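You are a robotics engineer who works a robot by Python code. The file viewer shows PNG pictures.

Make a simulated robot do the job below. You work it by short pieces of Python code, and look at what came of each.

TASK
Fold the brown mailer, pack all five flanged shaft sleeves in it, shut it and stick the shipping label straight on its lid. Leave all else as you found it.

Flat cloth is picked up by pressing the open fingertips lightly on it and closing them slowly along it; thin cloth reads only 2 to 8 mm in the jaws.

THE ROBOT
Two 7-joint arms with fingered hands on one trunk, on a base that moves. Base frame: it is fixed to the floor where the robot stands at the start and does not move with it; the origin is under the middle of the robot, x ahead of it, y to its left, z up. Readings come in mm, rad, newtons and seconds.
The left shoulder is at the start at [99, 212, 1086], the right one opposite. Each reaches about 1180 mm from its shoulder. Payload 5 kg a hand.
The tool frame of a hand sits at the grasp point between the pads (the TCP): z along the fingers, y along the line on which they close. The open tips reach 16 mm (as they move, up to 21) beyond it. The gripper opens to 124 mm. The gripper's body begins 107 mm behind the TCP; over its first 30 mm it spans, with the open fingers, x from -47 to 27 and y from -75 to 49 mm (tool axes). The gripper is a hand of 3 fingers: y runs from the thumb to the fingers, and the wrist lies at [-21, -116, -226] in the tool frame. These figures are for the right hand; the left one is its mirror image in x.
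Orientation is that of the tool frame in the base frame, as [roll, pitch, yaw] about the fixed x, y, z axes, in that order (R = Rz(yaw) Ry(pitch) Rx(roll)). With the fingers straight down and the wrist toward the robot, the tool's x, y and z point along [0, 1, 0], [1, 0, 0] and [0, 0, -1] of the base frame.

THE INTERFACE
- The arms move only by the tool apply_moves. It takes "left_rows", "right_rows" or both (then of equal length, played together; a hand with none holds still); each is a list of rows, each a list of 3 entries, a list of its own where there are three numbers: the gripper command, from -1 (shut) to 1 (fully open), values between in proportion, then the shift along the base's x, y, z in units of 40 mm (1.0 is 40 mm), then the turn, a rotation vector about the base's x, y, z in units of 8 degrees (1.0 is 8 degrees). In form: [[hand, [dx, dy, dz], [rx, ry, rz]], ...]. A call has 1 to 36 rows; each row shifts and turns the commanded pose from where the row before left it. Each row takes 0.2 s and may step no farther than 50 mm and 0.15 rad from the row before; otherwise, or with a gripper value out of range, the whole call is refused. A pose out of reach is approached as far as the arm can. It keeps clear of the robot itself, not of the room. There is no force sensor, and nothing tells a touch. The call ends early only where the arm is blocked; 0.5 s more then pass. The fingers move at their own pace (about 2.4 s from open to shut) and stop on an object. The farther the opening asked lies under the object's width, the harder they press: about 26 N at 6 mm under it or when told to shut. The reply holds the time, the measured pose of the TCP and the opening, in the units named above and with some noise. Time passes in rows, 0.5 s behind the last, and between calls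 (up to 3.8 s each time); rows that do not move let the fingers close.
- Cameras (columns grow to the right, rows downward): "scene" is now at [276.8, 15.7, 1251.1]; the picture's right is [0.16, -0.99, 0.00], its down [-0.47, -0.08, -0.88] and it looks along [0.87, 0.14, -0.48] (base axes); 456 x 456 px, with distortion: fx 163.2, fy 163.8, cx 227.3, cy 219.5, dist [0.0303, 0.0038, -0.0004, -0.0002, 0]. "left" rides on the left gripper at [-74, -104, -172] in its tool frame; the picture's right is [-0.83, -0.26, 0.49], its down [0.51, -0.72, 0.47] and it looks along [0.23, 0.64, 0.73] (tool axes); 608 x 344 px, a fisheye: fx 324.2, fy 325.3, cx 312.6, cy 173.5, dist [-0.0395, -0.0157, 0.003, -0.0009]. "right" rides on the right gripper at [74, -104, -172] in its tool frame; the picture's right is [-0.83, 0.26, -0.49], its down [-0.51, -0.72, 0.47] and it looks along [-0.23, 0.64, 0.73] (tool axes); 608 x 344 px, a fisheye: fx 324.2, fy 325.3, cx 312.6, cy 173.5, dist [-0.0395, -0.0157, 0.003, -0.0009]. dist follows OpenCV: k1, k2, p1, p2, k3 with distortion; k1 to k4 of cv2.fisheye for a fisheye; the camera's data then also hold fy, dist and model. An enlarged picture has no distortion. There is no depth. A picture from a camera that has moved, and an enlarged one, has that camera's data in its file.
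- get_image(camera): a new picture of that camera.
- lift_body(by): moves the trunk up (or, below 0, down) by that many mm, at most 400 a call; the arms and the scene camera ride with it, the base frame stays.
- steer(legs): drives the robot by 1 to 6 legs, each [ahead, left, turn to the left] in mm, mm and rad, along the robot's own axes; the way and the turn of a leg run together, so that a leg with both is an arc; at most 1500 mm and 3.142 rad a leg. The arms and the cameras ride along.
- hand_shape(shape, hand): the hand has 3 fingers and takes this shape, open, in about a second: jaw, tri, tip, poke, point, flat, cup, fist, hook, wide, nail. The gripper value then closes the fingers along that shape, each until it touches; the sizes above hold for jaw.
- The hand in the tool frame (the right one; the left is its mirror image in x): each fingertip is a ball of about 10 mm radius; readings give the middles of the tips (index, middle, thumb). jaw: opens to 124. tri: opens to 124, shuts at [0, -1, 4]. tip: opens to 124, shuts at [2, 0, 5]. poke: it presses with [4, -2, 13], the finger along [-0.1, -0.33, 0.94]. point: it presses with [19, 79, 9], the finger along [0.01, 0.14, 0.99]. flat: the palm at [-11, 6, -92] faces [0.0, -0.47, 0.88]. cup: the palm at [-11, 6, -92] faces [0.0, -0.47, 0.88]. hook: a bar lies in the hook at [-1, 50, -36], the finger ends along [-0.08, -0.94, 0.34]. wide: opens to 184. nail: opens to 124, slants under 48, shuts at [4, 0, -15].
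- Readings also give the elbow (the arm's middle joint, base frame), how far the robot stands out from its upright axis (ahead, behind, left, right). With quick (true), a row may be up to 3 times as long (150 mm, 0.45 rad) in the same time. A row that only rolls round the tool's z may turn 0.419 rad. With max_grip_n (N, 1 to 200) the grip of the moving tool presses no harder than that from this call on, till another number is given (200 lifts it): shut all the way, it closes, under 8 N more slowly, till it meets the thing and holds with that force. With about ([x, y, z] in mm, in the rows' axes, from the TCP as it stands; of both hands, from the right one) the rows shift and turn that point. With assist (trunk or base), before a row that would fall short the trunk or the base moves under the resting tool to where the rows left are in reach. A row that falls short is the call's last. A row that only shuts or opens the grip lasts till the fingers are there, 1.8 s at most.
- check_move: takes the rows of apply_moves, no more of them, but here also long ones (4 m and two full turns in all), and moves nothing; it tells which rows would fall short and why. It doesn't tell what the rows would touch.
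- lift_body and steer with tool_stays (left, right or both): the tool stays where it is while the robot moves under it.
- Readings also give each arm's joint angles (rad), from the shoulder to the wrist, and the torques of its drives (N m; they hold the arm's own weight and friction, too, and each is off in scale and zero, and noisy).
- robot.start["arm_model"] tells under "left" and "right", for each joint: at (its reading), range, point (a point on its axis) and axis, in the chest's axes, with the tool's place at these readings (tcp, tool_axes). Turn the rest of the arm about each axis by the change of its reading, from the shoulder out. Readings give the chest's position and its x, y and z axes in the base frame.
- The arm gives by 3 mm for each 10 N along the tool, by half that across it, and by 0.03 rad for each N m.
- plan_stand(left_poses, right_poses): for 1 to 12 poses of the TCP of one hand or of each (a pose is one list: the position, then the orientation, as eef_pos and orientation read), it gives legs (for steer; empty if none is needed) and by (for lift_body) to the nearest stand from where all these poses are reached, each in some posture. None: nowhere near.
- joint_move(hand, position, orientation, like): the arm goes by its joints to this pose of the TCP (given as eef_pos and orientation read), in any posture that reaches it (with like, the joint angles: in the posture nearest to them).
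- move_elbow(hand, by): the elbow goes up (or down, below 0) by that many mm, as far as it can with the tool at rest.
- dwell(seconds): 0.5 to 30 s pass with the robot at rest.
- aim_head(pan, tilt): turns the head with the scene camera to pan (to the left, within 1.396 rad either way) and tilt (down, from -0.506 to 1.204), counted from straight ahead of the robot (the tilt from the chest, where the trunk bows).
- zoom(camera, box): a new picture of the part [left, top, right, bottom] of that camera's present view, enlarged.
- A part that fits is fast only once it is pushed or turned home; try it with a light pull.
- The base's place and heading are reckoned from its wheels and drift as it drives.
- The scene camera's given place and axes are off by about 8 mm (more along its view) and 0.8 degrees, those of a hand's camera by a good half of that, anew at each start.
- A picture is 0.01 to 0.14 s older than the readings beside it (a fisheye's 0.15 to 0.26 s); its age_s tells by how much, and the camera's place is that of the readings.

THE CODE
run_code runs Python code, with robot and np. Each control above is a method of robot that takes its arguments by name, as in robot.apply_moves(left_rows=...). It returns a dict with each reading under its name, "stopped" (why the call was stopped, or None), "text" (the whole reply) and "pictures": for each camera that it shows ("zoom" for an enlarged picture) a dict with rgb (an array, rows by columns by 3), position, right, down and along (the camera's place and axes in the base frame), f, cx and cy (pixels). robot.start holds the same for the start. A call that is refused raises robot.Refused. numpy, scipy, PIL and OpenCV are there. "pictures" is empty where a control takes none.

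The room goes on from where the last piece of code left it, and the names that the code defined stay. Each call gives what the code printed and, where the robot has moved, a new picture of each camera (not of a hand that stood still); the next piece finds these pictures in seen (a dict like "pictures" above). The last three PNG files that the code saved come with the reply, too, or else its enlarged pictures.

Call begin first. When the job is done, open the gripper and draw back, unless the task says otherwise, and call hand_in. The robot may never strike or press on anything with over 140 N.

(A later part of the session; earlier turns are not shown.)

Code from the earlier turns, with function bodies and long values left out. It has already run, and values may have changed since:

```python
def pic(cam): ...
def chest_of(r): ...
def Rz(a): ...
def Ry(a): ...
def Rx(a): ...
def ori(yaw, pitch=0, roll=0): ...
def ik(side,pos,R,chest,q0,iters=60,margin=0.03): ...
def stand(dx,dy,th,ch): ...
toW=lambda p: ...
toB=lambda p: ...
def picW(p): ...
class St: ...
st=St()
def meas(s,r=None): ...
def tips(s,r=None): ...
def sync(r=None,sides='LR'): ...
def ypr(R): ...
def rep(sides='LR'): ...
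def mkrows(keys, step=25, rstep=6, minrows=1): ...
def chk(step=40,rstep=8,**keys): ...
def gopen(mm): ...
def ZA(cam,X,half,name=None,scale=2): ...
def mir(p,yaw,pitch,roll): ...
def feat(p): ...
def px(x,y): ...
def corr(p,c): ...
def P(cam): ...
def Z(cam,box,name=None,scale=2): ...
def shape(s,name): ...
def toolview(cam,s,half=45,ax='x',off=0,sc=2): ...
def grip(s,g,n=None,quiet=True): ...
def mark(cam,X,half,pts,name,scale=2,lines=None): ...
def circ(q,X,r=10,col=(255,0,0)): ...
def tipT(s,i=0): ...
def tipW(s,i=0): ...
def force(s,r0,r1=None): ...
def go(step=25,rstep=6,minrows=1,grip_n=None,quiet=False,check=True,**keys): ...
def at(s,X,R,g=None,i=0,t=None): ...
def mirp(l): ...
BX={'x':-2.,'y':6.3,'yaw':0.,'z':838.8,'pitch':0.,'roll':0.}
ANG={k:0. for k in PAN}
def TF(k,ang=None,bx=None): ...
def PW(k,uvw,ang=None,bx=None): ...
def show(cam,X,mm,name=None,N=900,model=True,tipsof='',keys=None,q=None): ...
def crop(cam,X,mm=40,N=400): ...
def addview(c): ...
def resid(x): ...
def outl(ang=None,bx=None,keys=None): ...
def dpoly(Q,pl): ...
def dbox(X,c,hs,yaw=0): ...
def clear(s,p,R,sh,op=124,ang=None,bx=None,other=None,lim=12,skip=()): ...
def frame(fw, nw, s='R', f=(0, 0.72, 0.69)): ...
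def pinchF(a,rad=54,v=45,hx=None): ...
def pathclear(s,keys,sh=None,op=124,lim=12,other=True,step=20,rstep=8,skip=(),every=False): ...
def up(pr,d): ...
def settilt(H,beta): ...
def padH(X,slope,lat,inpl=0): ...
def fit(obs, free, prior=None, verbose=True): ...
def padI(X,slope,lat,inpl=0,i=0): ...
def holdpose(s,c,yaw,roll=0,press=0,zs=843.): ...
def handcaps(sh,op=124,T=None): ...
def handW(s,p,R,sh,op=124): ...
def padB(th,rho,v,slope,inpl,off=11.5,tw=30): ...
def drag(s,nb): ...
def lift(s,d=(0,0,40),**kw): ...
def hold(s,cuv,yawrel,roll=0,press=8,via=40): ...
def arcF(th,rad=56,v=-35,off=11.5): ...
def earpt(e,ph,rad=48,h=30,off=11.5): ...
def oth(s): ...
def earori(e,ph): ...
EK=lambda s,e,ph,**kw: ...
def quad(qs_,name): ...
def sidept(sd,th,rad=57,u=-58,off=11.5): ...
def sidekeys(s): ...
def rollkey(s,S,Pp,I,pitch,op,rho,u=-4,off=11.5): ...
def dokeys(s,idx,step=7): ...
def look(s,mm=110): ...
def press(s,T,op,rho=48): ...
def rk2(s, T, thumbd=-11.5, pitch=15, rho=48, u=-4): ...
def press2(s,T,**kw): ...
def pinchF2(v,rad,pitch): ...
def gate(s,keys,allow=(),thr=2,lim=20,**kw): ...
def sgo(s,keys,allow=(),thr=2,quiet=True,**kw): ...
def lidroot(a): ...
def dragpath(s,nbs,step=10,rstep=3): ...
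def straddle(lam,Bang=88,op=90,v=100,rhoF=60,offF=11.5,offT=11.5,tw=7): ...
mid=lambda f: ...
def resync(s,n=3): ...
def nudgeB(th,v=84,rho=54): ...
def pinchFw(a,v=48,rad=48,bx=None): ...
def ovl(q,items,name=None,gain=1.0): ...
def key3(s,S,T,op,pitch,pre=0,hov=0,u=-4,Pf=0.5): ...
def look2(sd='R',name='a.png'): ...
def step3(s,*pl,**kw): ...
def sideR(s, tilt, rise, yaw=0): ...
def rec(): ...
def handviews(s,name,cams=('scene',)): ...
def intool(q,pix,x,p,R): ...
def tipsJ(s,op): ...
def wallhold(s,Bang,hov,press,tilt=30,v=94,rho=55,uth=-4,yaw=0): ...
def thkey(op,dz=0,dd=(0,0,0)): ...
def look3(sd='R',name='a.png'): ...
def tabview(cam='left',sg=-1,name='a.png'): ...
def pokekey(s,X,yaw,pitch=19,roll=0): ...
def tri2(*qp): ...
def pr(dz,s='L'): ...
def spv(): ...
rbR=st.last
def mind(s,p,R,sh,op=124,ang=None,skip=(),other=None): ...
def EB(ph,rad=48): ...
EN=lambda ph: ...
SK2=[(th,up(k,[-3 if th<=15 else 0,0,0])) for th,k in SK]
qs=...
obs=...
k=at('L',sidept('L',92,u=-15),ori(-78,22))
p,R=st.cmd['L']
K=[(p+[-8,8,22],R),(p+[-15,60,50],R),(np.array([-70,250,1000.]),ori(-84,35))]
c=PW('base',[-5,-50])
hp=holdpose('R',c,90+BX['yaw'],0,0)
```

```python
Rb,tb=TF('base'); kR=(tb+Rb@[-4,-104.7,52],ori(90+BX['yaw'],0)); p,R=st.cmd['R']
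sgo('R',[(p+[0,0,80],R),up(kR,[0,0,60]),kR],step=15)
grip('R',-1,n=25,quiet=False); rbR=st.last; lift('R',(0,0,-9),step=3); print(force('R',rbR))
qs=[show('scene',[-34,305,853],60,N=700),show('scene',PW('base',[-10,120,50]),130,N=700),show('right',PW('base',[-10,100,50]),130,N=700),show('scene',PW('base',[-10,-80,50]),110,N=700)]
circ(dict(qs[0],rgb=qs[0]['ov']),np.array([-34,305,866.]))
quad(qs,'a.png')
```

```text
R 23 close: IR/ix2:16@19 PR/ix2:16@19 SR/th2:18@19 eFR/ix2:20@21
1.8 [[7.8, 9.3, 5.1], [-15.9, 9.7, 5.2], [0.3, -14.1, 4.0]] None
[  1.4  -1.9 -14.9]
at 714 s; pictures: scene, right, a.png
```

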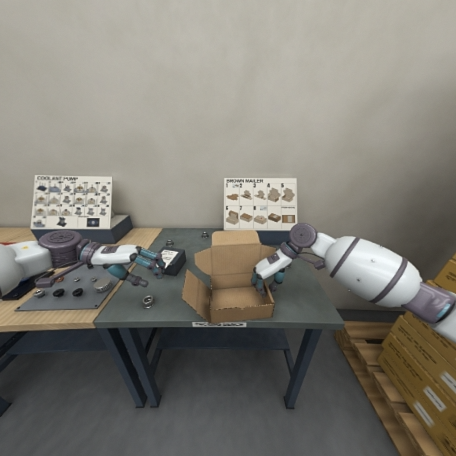

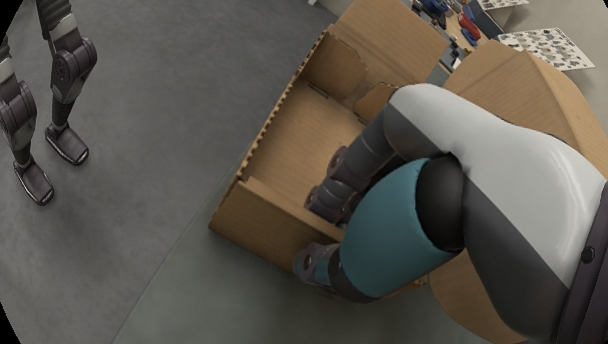

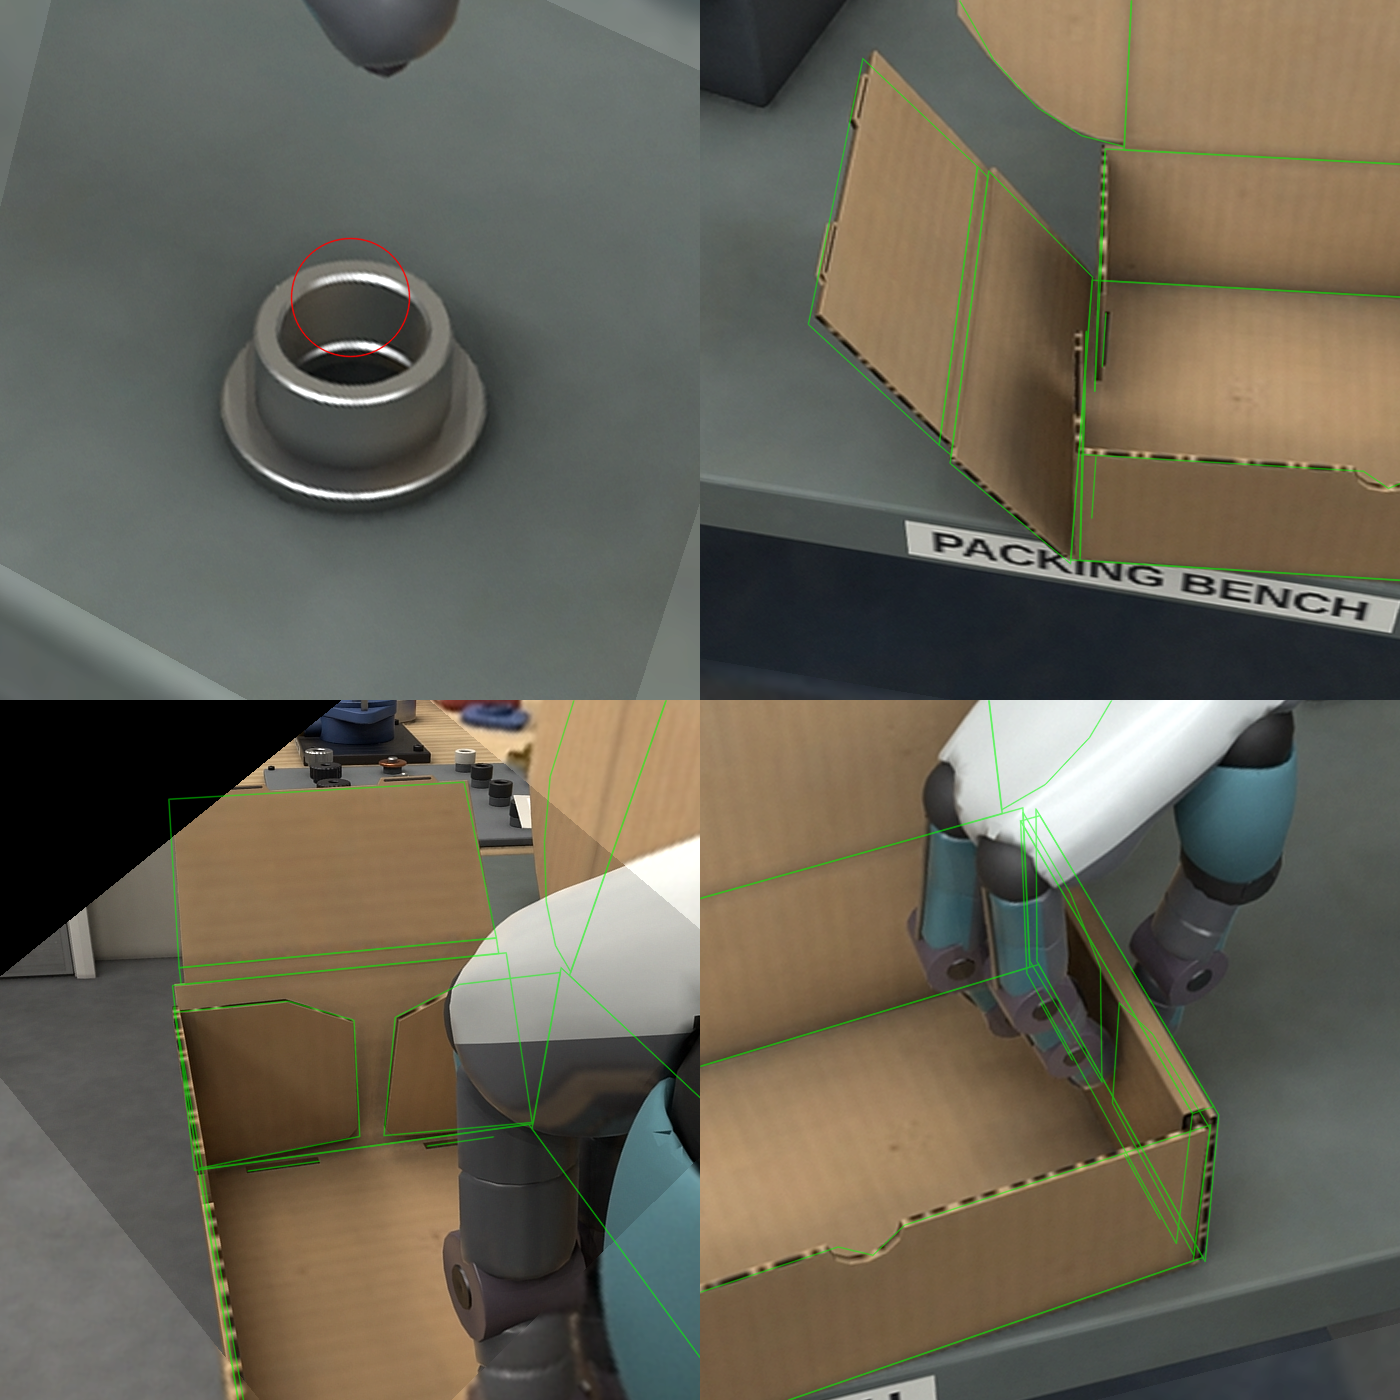

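```python
ANG['SL']=57
LP=[(50,0,0,45,44,38),(57,0,0,45,44,37),(70,3,3,43,44,36),(83,7,7,40,44,35),(90,13,12,38,44,34),(90,22,20,35,44,34),(90,30,28,32,44,35),(90,38,36,29,44,37),(90,45,43,27,44,39)]
for pl in LP:
    k,a=rollkey('L',*pl); a['SL']=max(a['SL'],57); print(pl,k[0].round(0),clear('L',k[0],k[1],'jaw',44,a,other=oth('R'),lim=25))
k,a,x=key3('L',90,100,44,25,0,0); print(k[0].round(0),x,clear('L',k[0],k[1],'jaw',44,a,other=oth('R'),lim=25))
KL=[rollkey('L',*pl)[0] for pl in LP]
chk(L=[up(KL[0],[-3,30,15])]+KL+[k])
```

```text
(50, 0, 0, 45, 44, 38) [-67. 175. 906.] IL/mi1:-3
(57, 0, 0, 45, 44, 37) [-65. 164. 915.] IL/mi1:-11
(70, 3, 3, 43, 44, 36) [-63. 138. 931.] IL/mi1:-7
(83, 7, 7, 40, 44, 35) [-59. 108. 941.] IL/ix2:0 PL/ix2:25
(90, 13, 12, 38, 44, 34) [-57.  87. 942.] IL/ix2:0 PL/ix2:24
(90, 22, 20, 35, 44, 34) [-56.  77. 940.] IL/ix2:0 PL/ix2:24
(90, 30, 28, 32, 44, 35) [-55.  67. 937.] IL/ix2:-0 PL/th2:17 SL/th2:17 eFL/th2:21
(90, 38, 36, 29, 44, 37) [-54.  59. 931.] IL/ix2:-0 SL/th2:9 PL/th2:9 eFL/th2:12 eBL/th2:19
(90, 45, 43, 27, 44, 39) [-53.  52. 923.] IL/ix2:-0 SL/th2:3 eFL/th2:5 PL/th2:6 eBL/th2:13
[-53.  48. 915.] [41.  56.8] IL/ix2:-1 SL/th2:-0 eFL/th2:1 PL/th2:9 eBL/th2:10
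every row is in reach
left fingertips at the last pose, as now bent (base frame): [[740.0, -8.0, 925.0], [762.0, 0.0, 926.0], [727.0, 50.0, 899.0]]
at 714 s; pictures: scene
```

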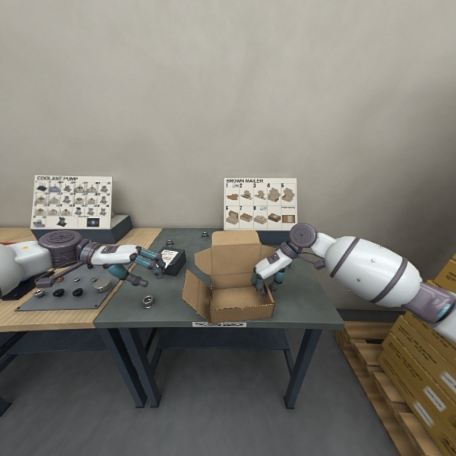

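```python
sgo('L',[up(KL[0],[-5,45,20]),up(KL[0],[-2,15,0])],step=15)
rb=st.last
go(L=KL[:7],step=7,rstep=3,quiet=True); ANG.update(rollkey('L',*LP[6])[1]); print(force('R',rb))
def look4(name='a.png'):
    qs=[show('right',PW('base',[0,90,60]),100,N=700,tipsof='L'),show('left',PW('base',[-66,103,66]),35,N=700),show('scene',PW('base',[0,80,50]),100,N=700,tipsof='L'),show('scene',PW('base',[-66,103,70]),22,N=700)]
    for q in qs: q['ov']=np.clip(q['ov']*1.25,0,255).astype('uint8')
    quad(qs,name); return qs
qs=look4()
```

```text
L 12 close: IL/mi1:12@11
[-0.2  0.1  0.5]
at 721 s; pictures: scene, left, a.png
```

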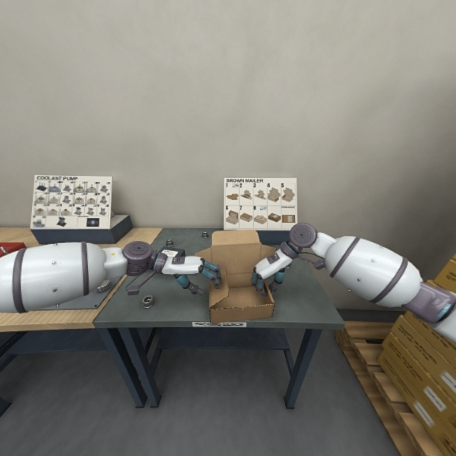

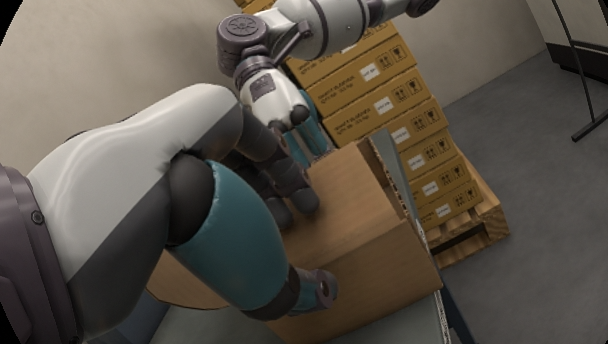

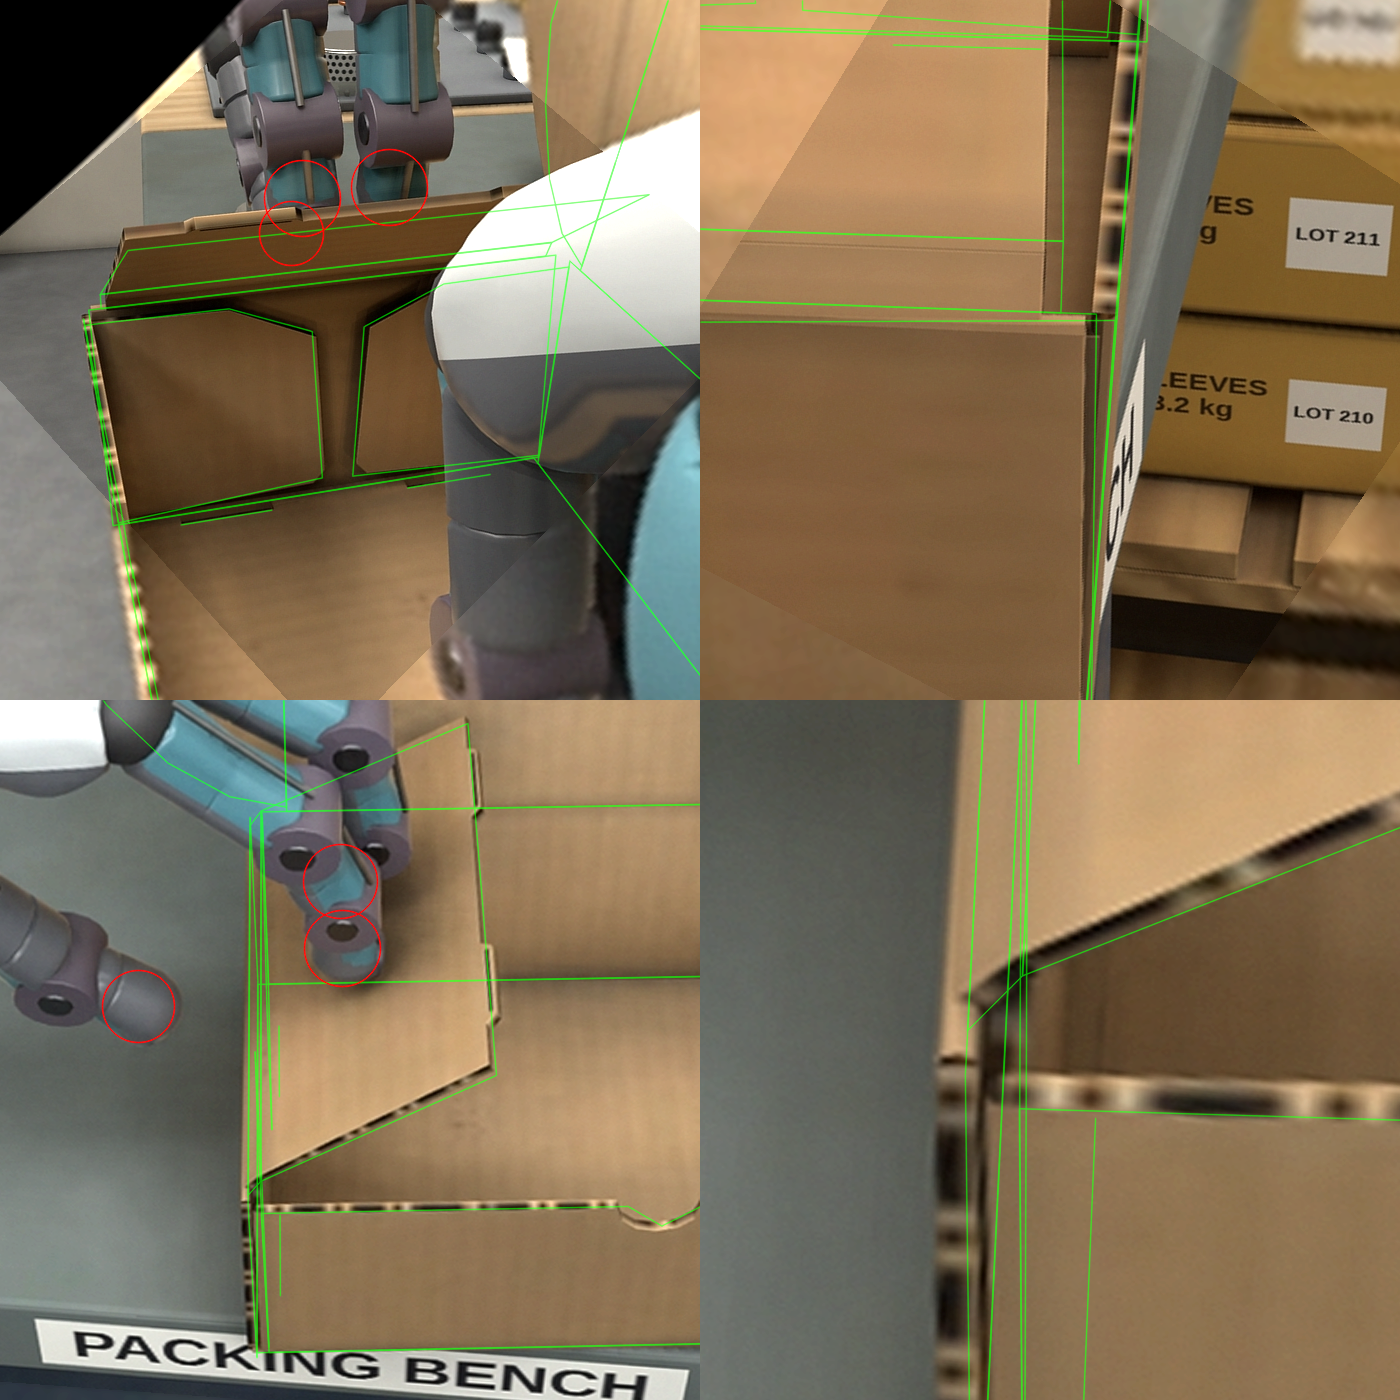

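```python
BX['y']+=1.0; BX['x']+=0.7
KL=[rollkey('L',*pl)[0] for pl in LP[7:]]
go(L=KL,step=6,rstep=3,quiet=True); rb=st.last
for pl in [(90,100,44,25,1),(90,108,44,19,2),(90,116,44,14,2),(90,124,44,10,2)]:
    if step3('L',*pl,Pf=.55)>12: break
qs=look4()
```

```text
(90, 100, 44, 25, 1) F [0.5 0.5 0.6] Fo [ 0.8  0.6 -1.5] err [2.1 1.3 3.8] op 43.7 tips [[60.4, 85.1], [59.5, 84.2], [120.0, 59.2]]
(90, 108, 44, 19, 2) F [ 0.9 -0.8 -1.2] Fo [ 1.   0.3 -0.8] err [1.8 0.9 1.7] op 45.2 tips [[56.7, 75.4], [56.7, 76.3], [119.6, 55.3]]
(90, 116, 44, 14, 2) F [ 1.3 -0.5 -0.6] Fo [ 1.9  0.7 -1.1] err [1.6 0.  3.4] op 43.2 tips [[54.5, 69.4], [55.2, 69.2], [117.8, 55.0]]
(90, 124, 44, 10, 2) F [ 3.  -1.2 -2. ] Fo [ 2.2 -0.1  0.1] err [0.9 0.7 2.4] op 45.8 tips [[54.4, 59.6], [55.0, 60.0], [118.6, 50.7]]
at 727 s; pictures: scene, left, a.png
```

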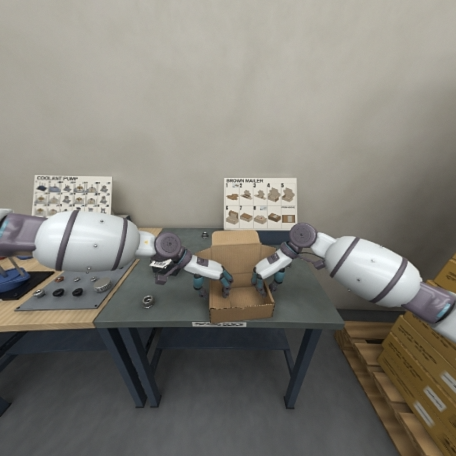

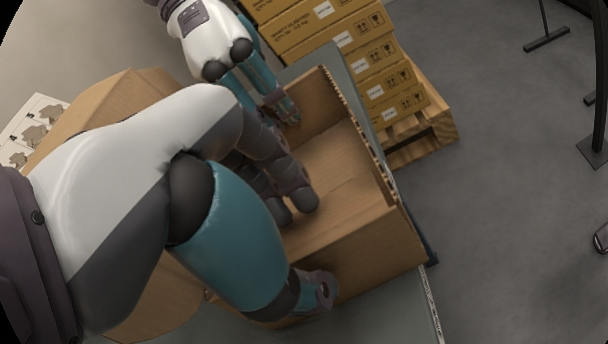

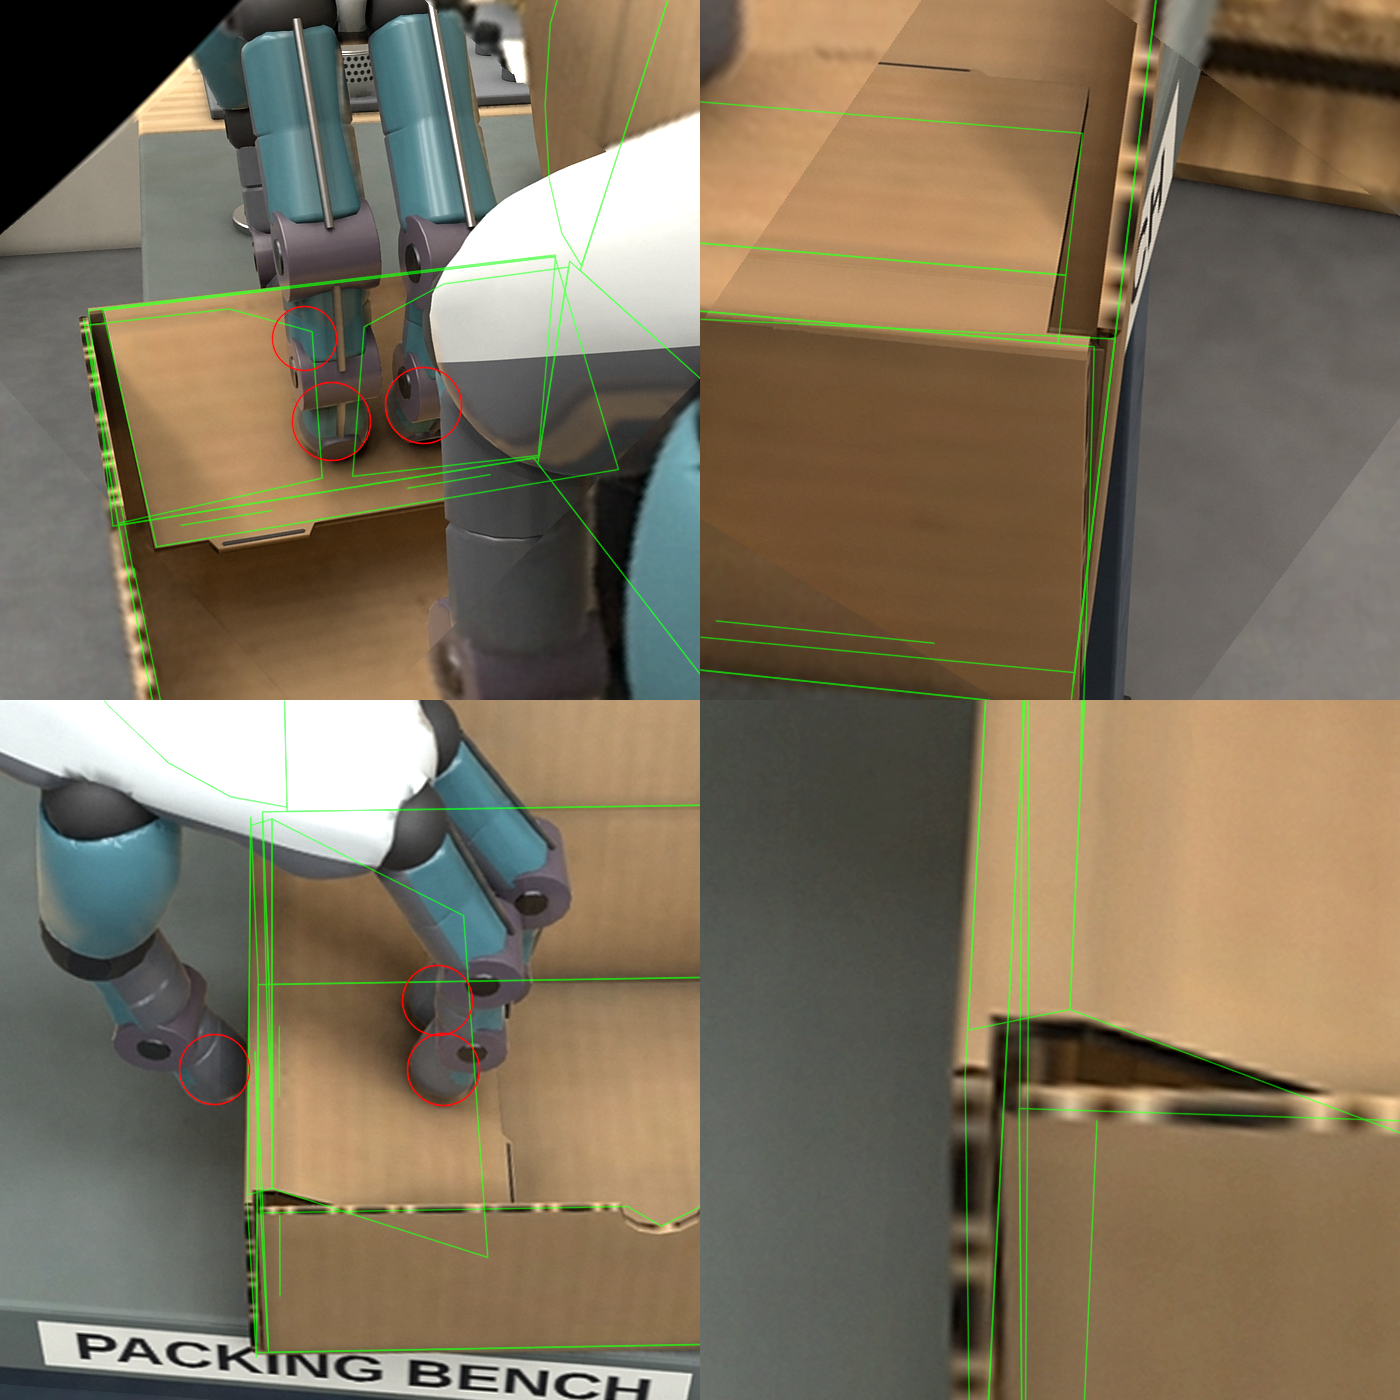

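```python
for pl in [(90,131,44,6,2),(90,137,44,5,2),(90,146,36,4,2),(90,154,30,3,2),(90,162,23,2,2)]:
    print(key3('L',*pl,Pf=85/pl[1])[2].round(0))
    if step3('L',*pl,Pf=85/pl[1])>13: break
qs=look4()
```

```text
[53. 43.]
(90, 131, 44, 6, 2) F [ 2.6  0.1 -0.7] Fo [ 2.4  1.  -0.7] err [ 1.6 -0.   3.3] op 44.2 tips [[53.2, 50.7], [52.5, 50.8], [117.8, 45.6]]
[58. 36.]
(90, 137, 44, 5, 2) F [ 2.9  0.9 -0.5] Fo [ 1.9  0.3 -0.1] err [2.  0.6 3.4] op 43.9 tips [[53.7, 42.3], [53.1, 43.3], [118.1, 38.5]]
[55. 33.]
(90, 146, 36, 4, 2) F [3.2 0.1 0.1] Fo [ 2.3  0.3 -0.2] err [1.2 0.4 4.1] op 40.3 tips [[60.4, 39.3], [59.6, 39.4], [117.2, 36.9]]
[55. 29.]
(90, 154, 30, 3, 2) F [ 4.  -5.4 -5.4] Fo [0.3 1.7 0.4] err [2.7 1.2 3.4] op 31.3 tips [[72.5, 35.5], [69.7, 34.3], [117.3, 32.5]]
[53. 28.]
(90, 162, 23, 2, 2) F [ 2.6 -5.1 -4.8] Fo [1.1 1.3 1. ] err [0.8 1.8 5.4] op 26.2 tips [[77.5, 34.4], [76.6, 34.4], [116.1, 33.4]]
at 732 s; pictures: scene, left, a.png
```

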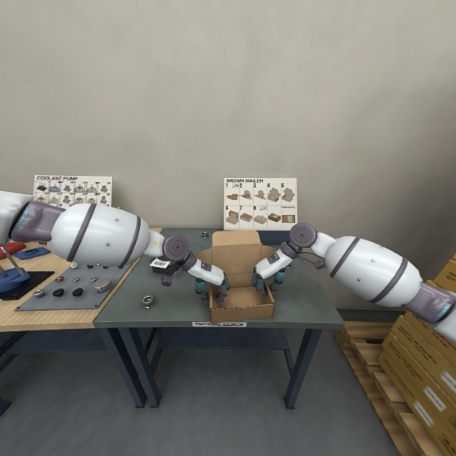

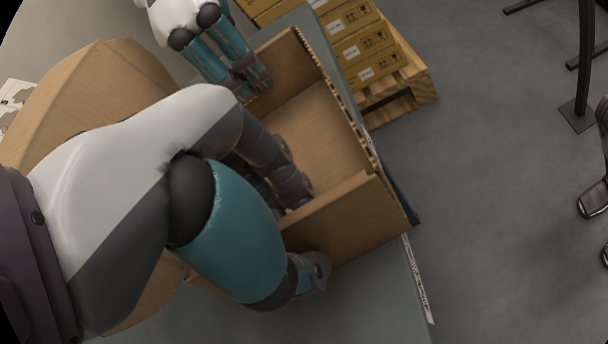

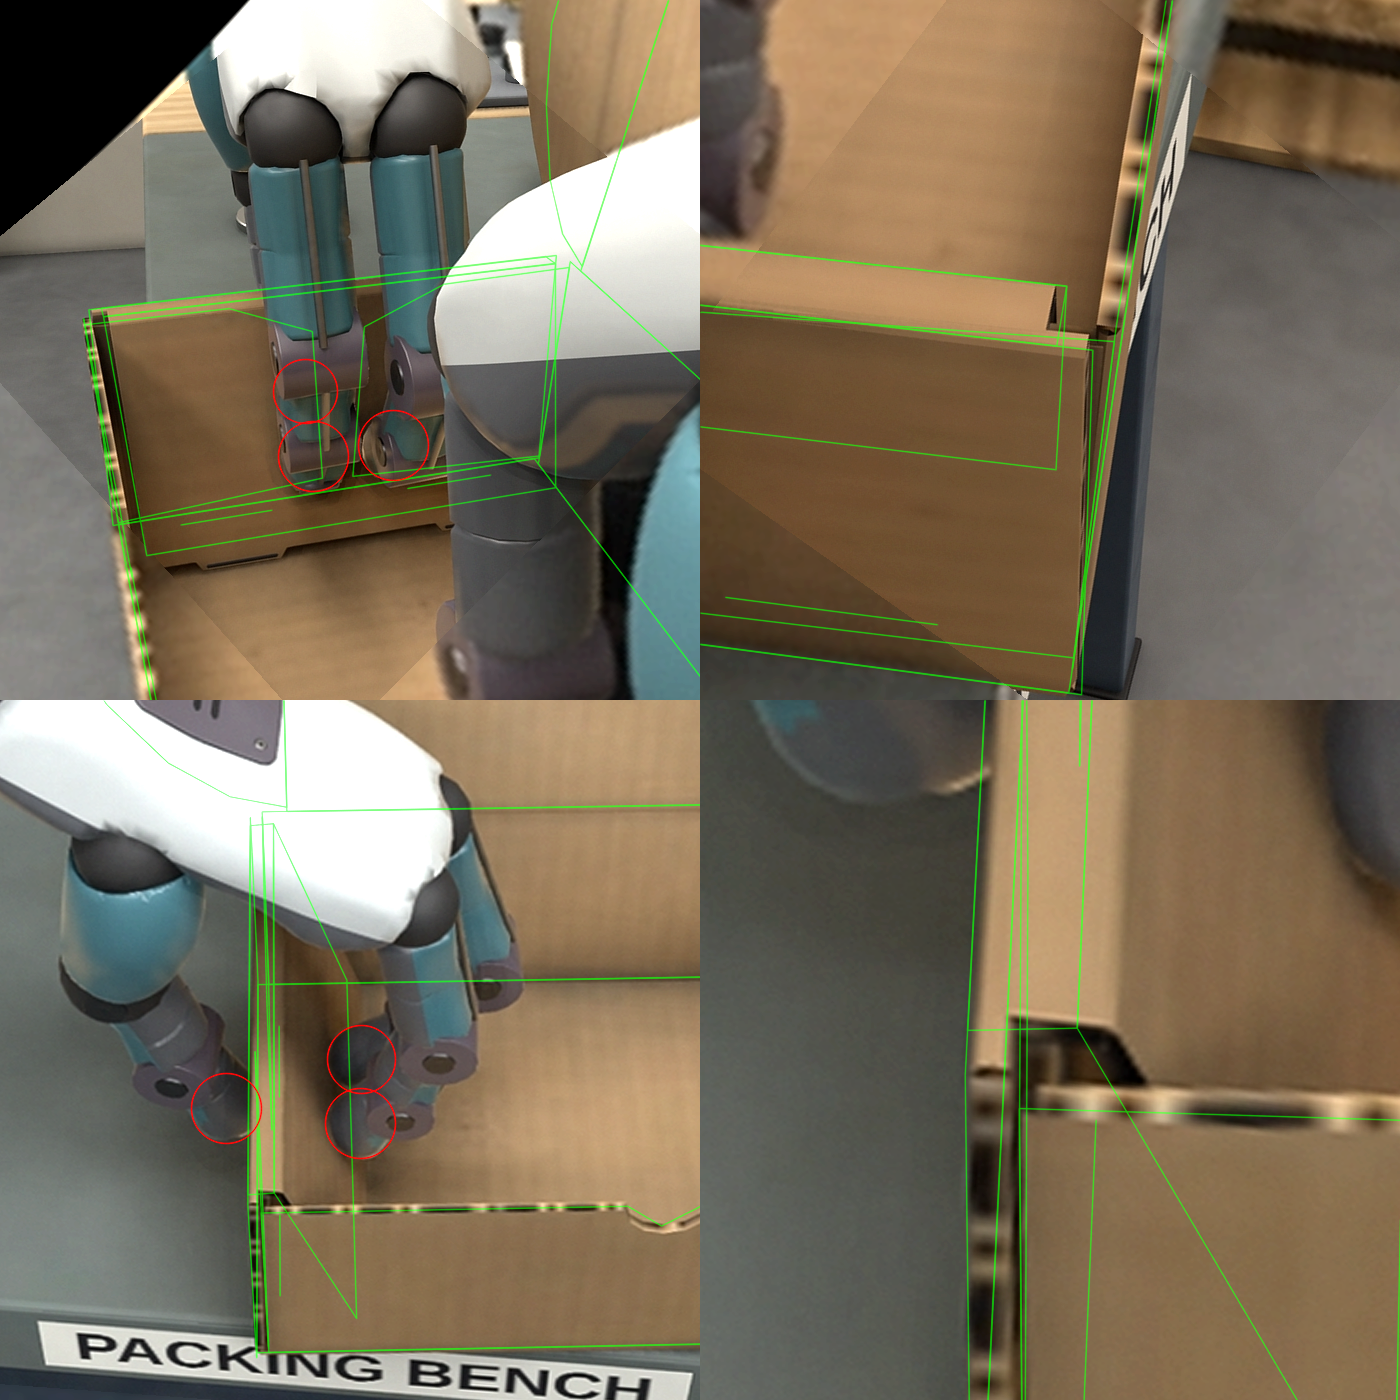

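```python
Rb,tb=TF('base'); k=(tb+Rb@[-5,102.5,28],ori(-90+BX['yaw'],0),gopen(12))
go(L=[k],step=1.5,quiet=True); grip('L',-1,n=26,quiet=False); st.last=robot.dwell(seconds=.5)
print(force('L',rb),st.last['left_opening'],((tips('L')-tb)@Rb).round(1).tolist())
ANG.update(PL=90,IL=90)
qs=tabview('right',1)
```

```text
24.6 [[-7.8, 18.6, 3.5], [16.5, 19.7, 3.1], [-0.5, -16.0, 2.5]] None
[  5.7   8.4 -10.9] 24.5 [[-13.7, 81.2, 33.3], [10.6, 80.0, 33.8], [-6.2, 115.8, 34.2]]
at 734 s; pictures: scene, a.png
```

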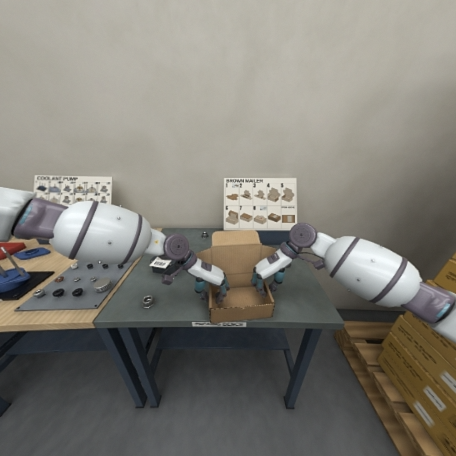

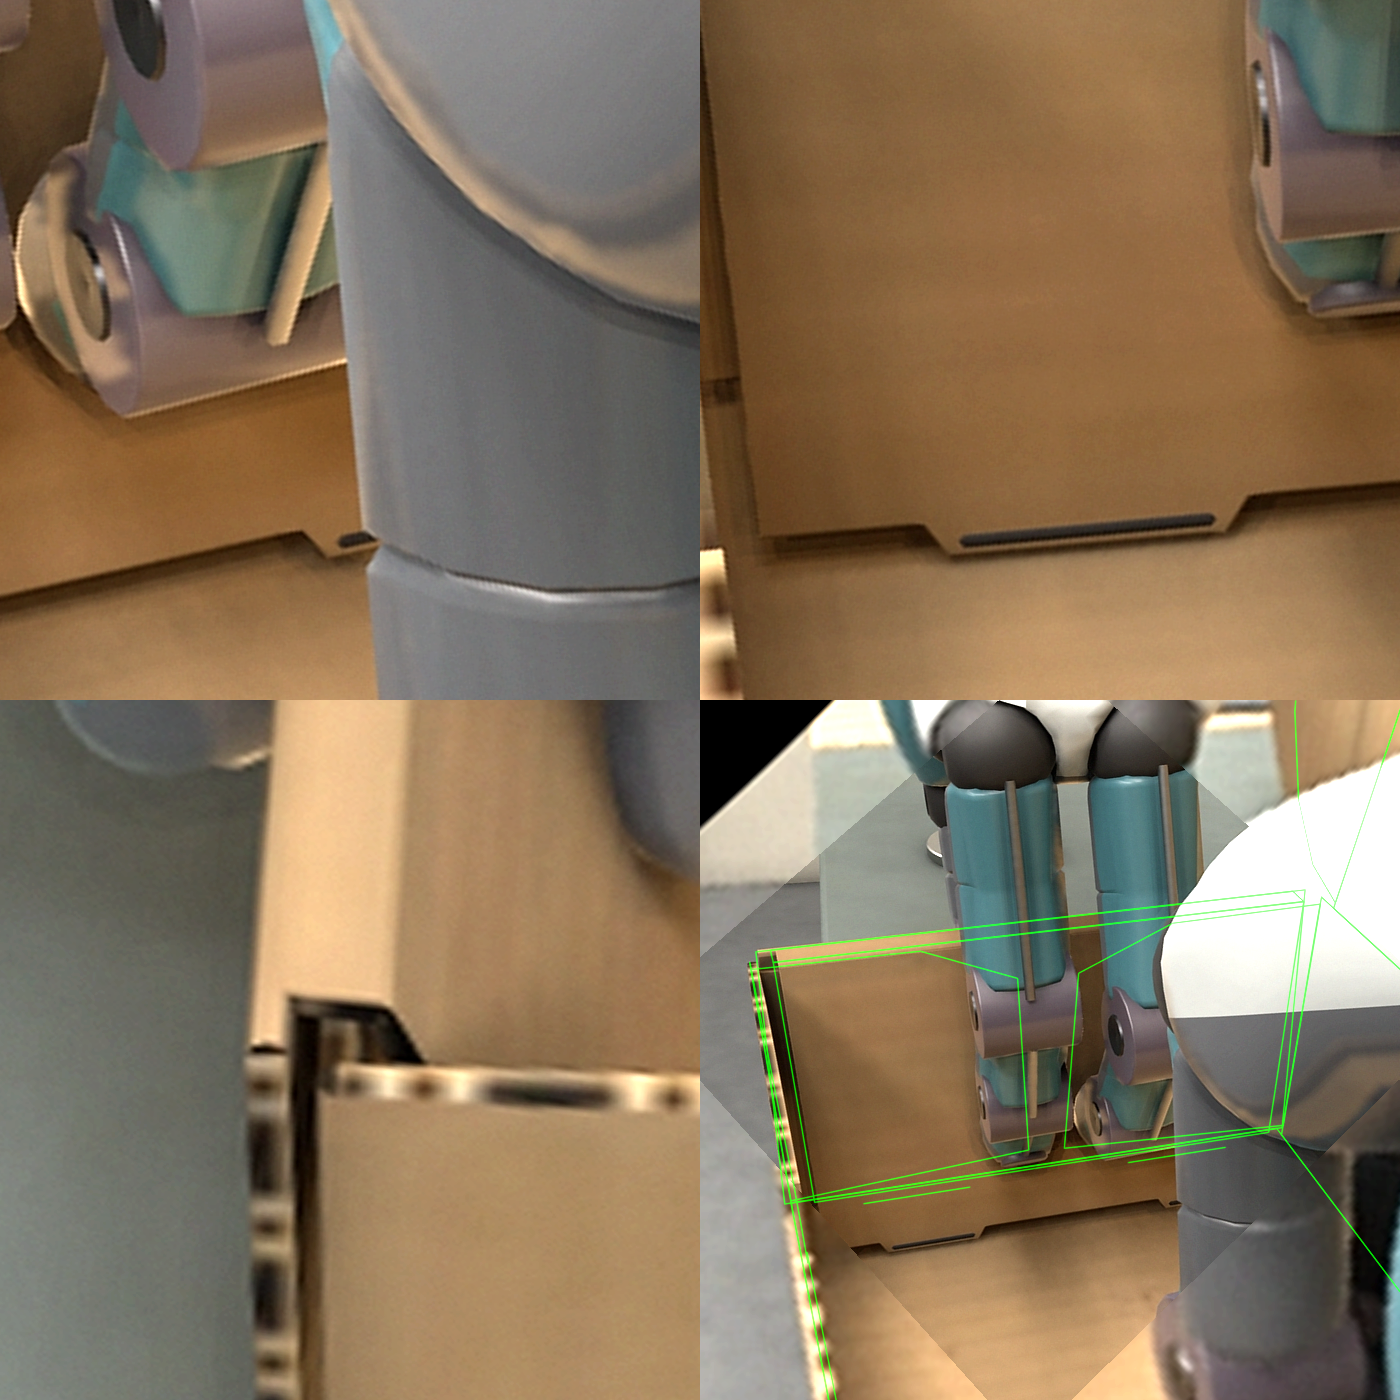

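```python
def pk(vc,zth,pitch,g=None):
    R=ori(-90+BX['yaw'],pitch); return (tb+Rb@[-5,vc,zth]-R@[0,-15,3],R,g)
go(L=[pk(117,30,-5,gopen(36))],step=3,quiet=True)
go(L=[pk(114,19,-5,gopen(36))],step=3,quiet=True); print(((tips('L')-tb)@Rb).round(1).tolist()); rb=st.last
grip('L',-1,n=200,quiet=False); print(force('L',rb).round(1),((tips('L')-tb)@Rb).round(1).tolist())
for pi in (2,9,16):
    go(L=[pk(117,19+pi*.1,pi)],step=2,rstep=2,quiet=True); print(pi,force('L',rb).round(1),st.last['left_opening'],((tips('L')-tb)@Rb).round(1).tolist())
    if st.last['left_opening']<13: break
qs=tabview('right',1)
```

```text
[[-14.9, 74.5, 19.7], [11.9, 73.6, 19.4], [-3.8, 122.0, 24.5]]
27.4 [[-9.1, 21.7, 3.2], [15.2, 23.1, 2.5], [-0.3, -14.4, 2.2]] None
[ 0.8 -8.9  0.6] [[-13.2, 80.3, 17.4], [11.1, 78.7, 18.0], [-4.3, 116.1, 21.5]]
2 [  0.5 -12.6   1.2] 18.2 [[-11.6, 88.3, 20.1], [11.9, 88.3, 21.2], [-2.8, 112.8, 21.7]]
9 [  0.9 -12.1   3.1] 16.2 [[-11.5, 89.1, 25.2], [11.1, 87.7, 23.7], [-3.4, 113.4, 23.3]]
16 [-1.5 -8.9  6.1] 16.2 [[-12.4, 88.7, 28.5], [11.3, 86.9, 27.8], [-4.3, 112.5, 23.7]]
at 742 s; pictures: scene, left, a.png
```

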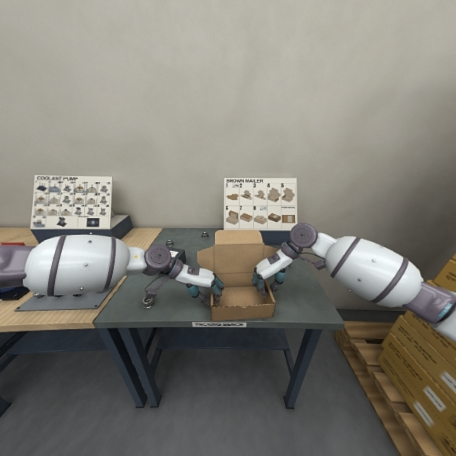

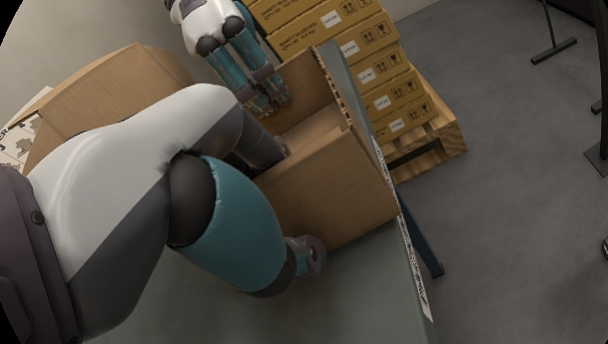

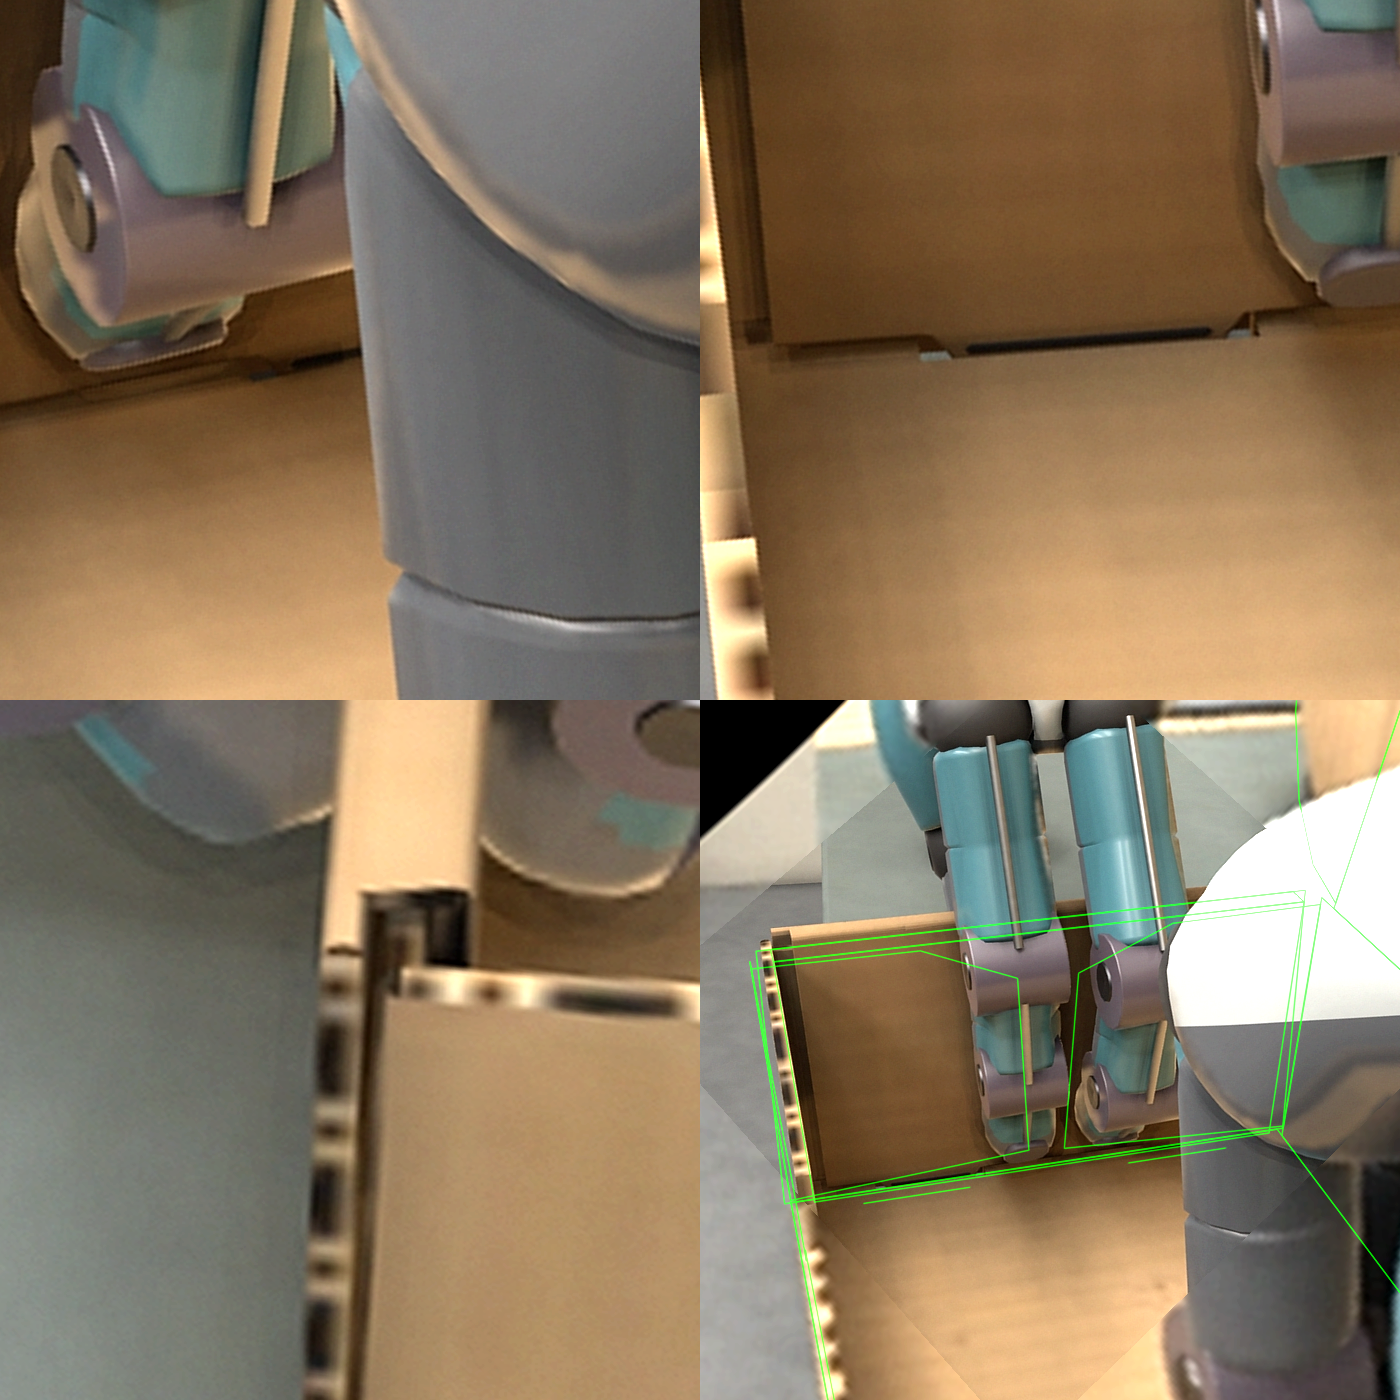

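```python
for pi,z in ((8,18),(0,16),(-5,14)):
    go(L=[pk(119,z,pi)],step=2,rstep=2,quiet=True); print(pi,force('L',rb).round(1),st.last['left_opening'],((tips('L')-tb)@Rb).round(1).tolist())
go(L=[pk(119,19,-2)],step=2,quiet=True)
grip('L',gopen(30),quiet=False); st.last=robot.dwell(seconds=1)
qs=tabview('right',1)
```

```text
8 [ 0.  -9.3  1.2] 15.6 [[-11.9, 88.8, 23.7], [10.7, 88.6, 24.3], [-4.0, 113.3, 20.3]]
0 [ 0.1 -8.3 -4. ] 14.8 [[-12.9, 90.2, 19.4], [10.9, 89.1, 20.3], [-3.9, 113.7, 20.4]]
-5 [ 1.2 -4.4 -9.8] 14.2 [[-11.6, 91.2, 17.7], [11.3, 90.0, 19.9], [-3.7, 113.9, 20.7]]
29.8 [[-8.7, 25.4, 5.0], [16.1, 25.2, 4.7], [-0.1, -25.3, 3.9]] None
at 749 s; pictures: scene, left, a.png
```

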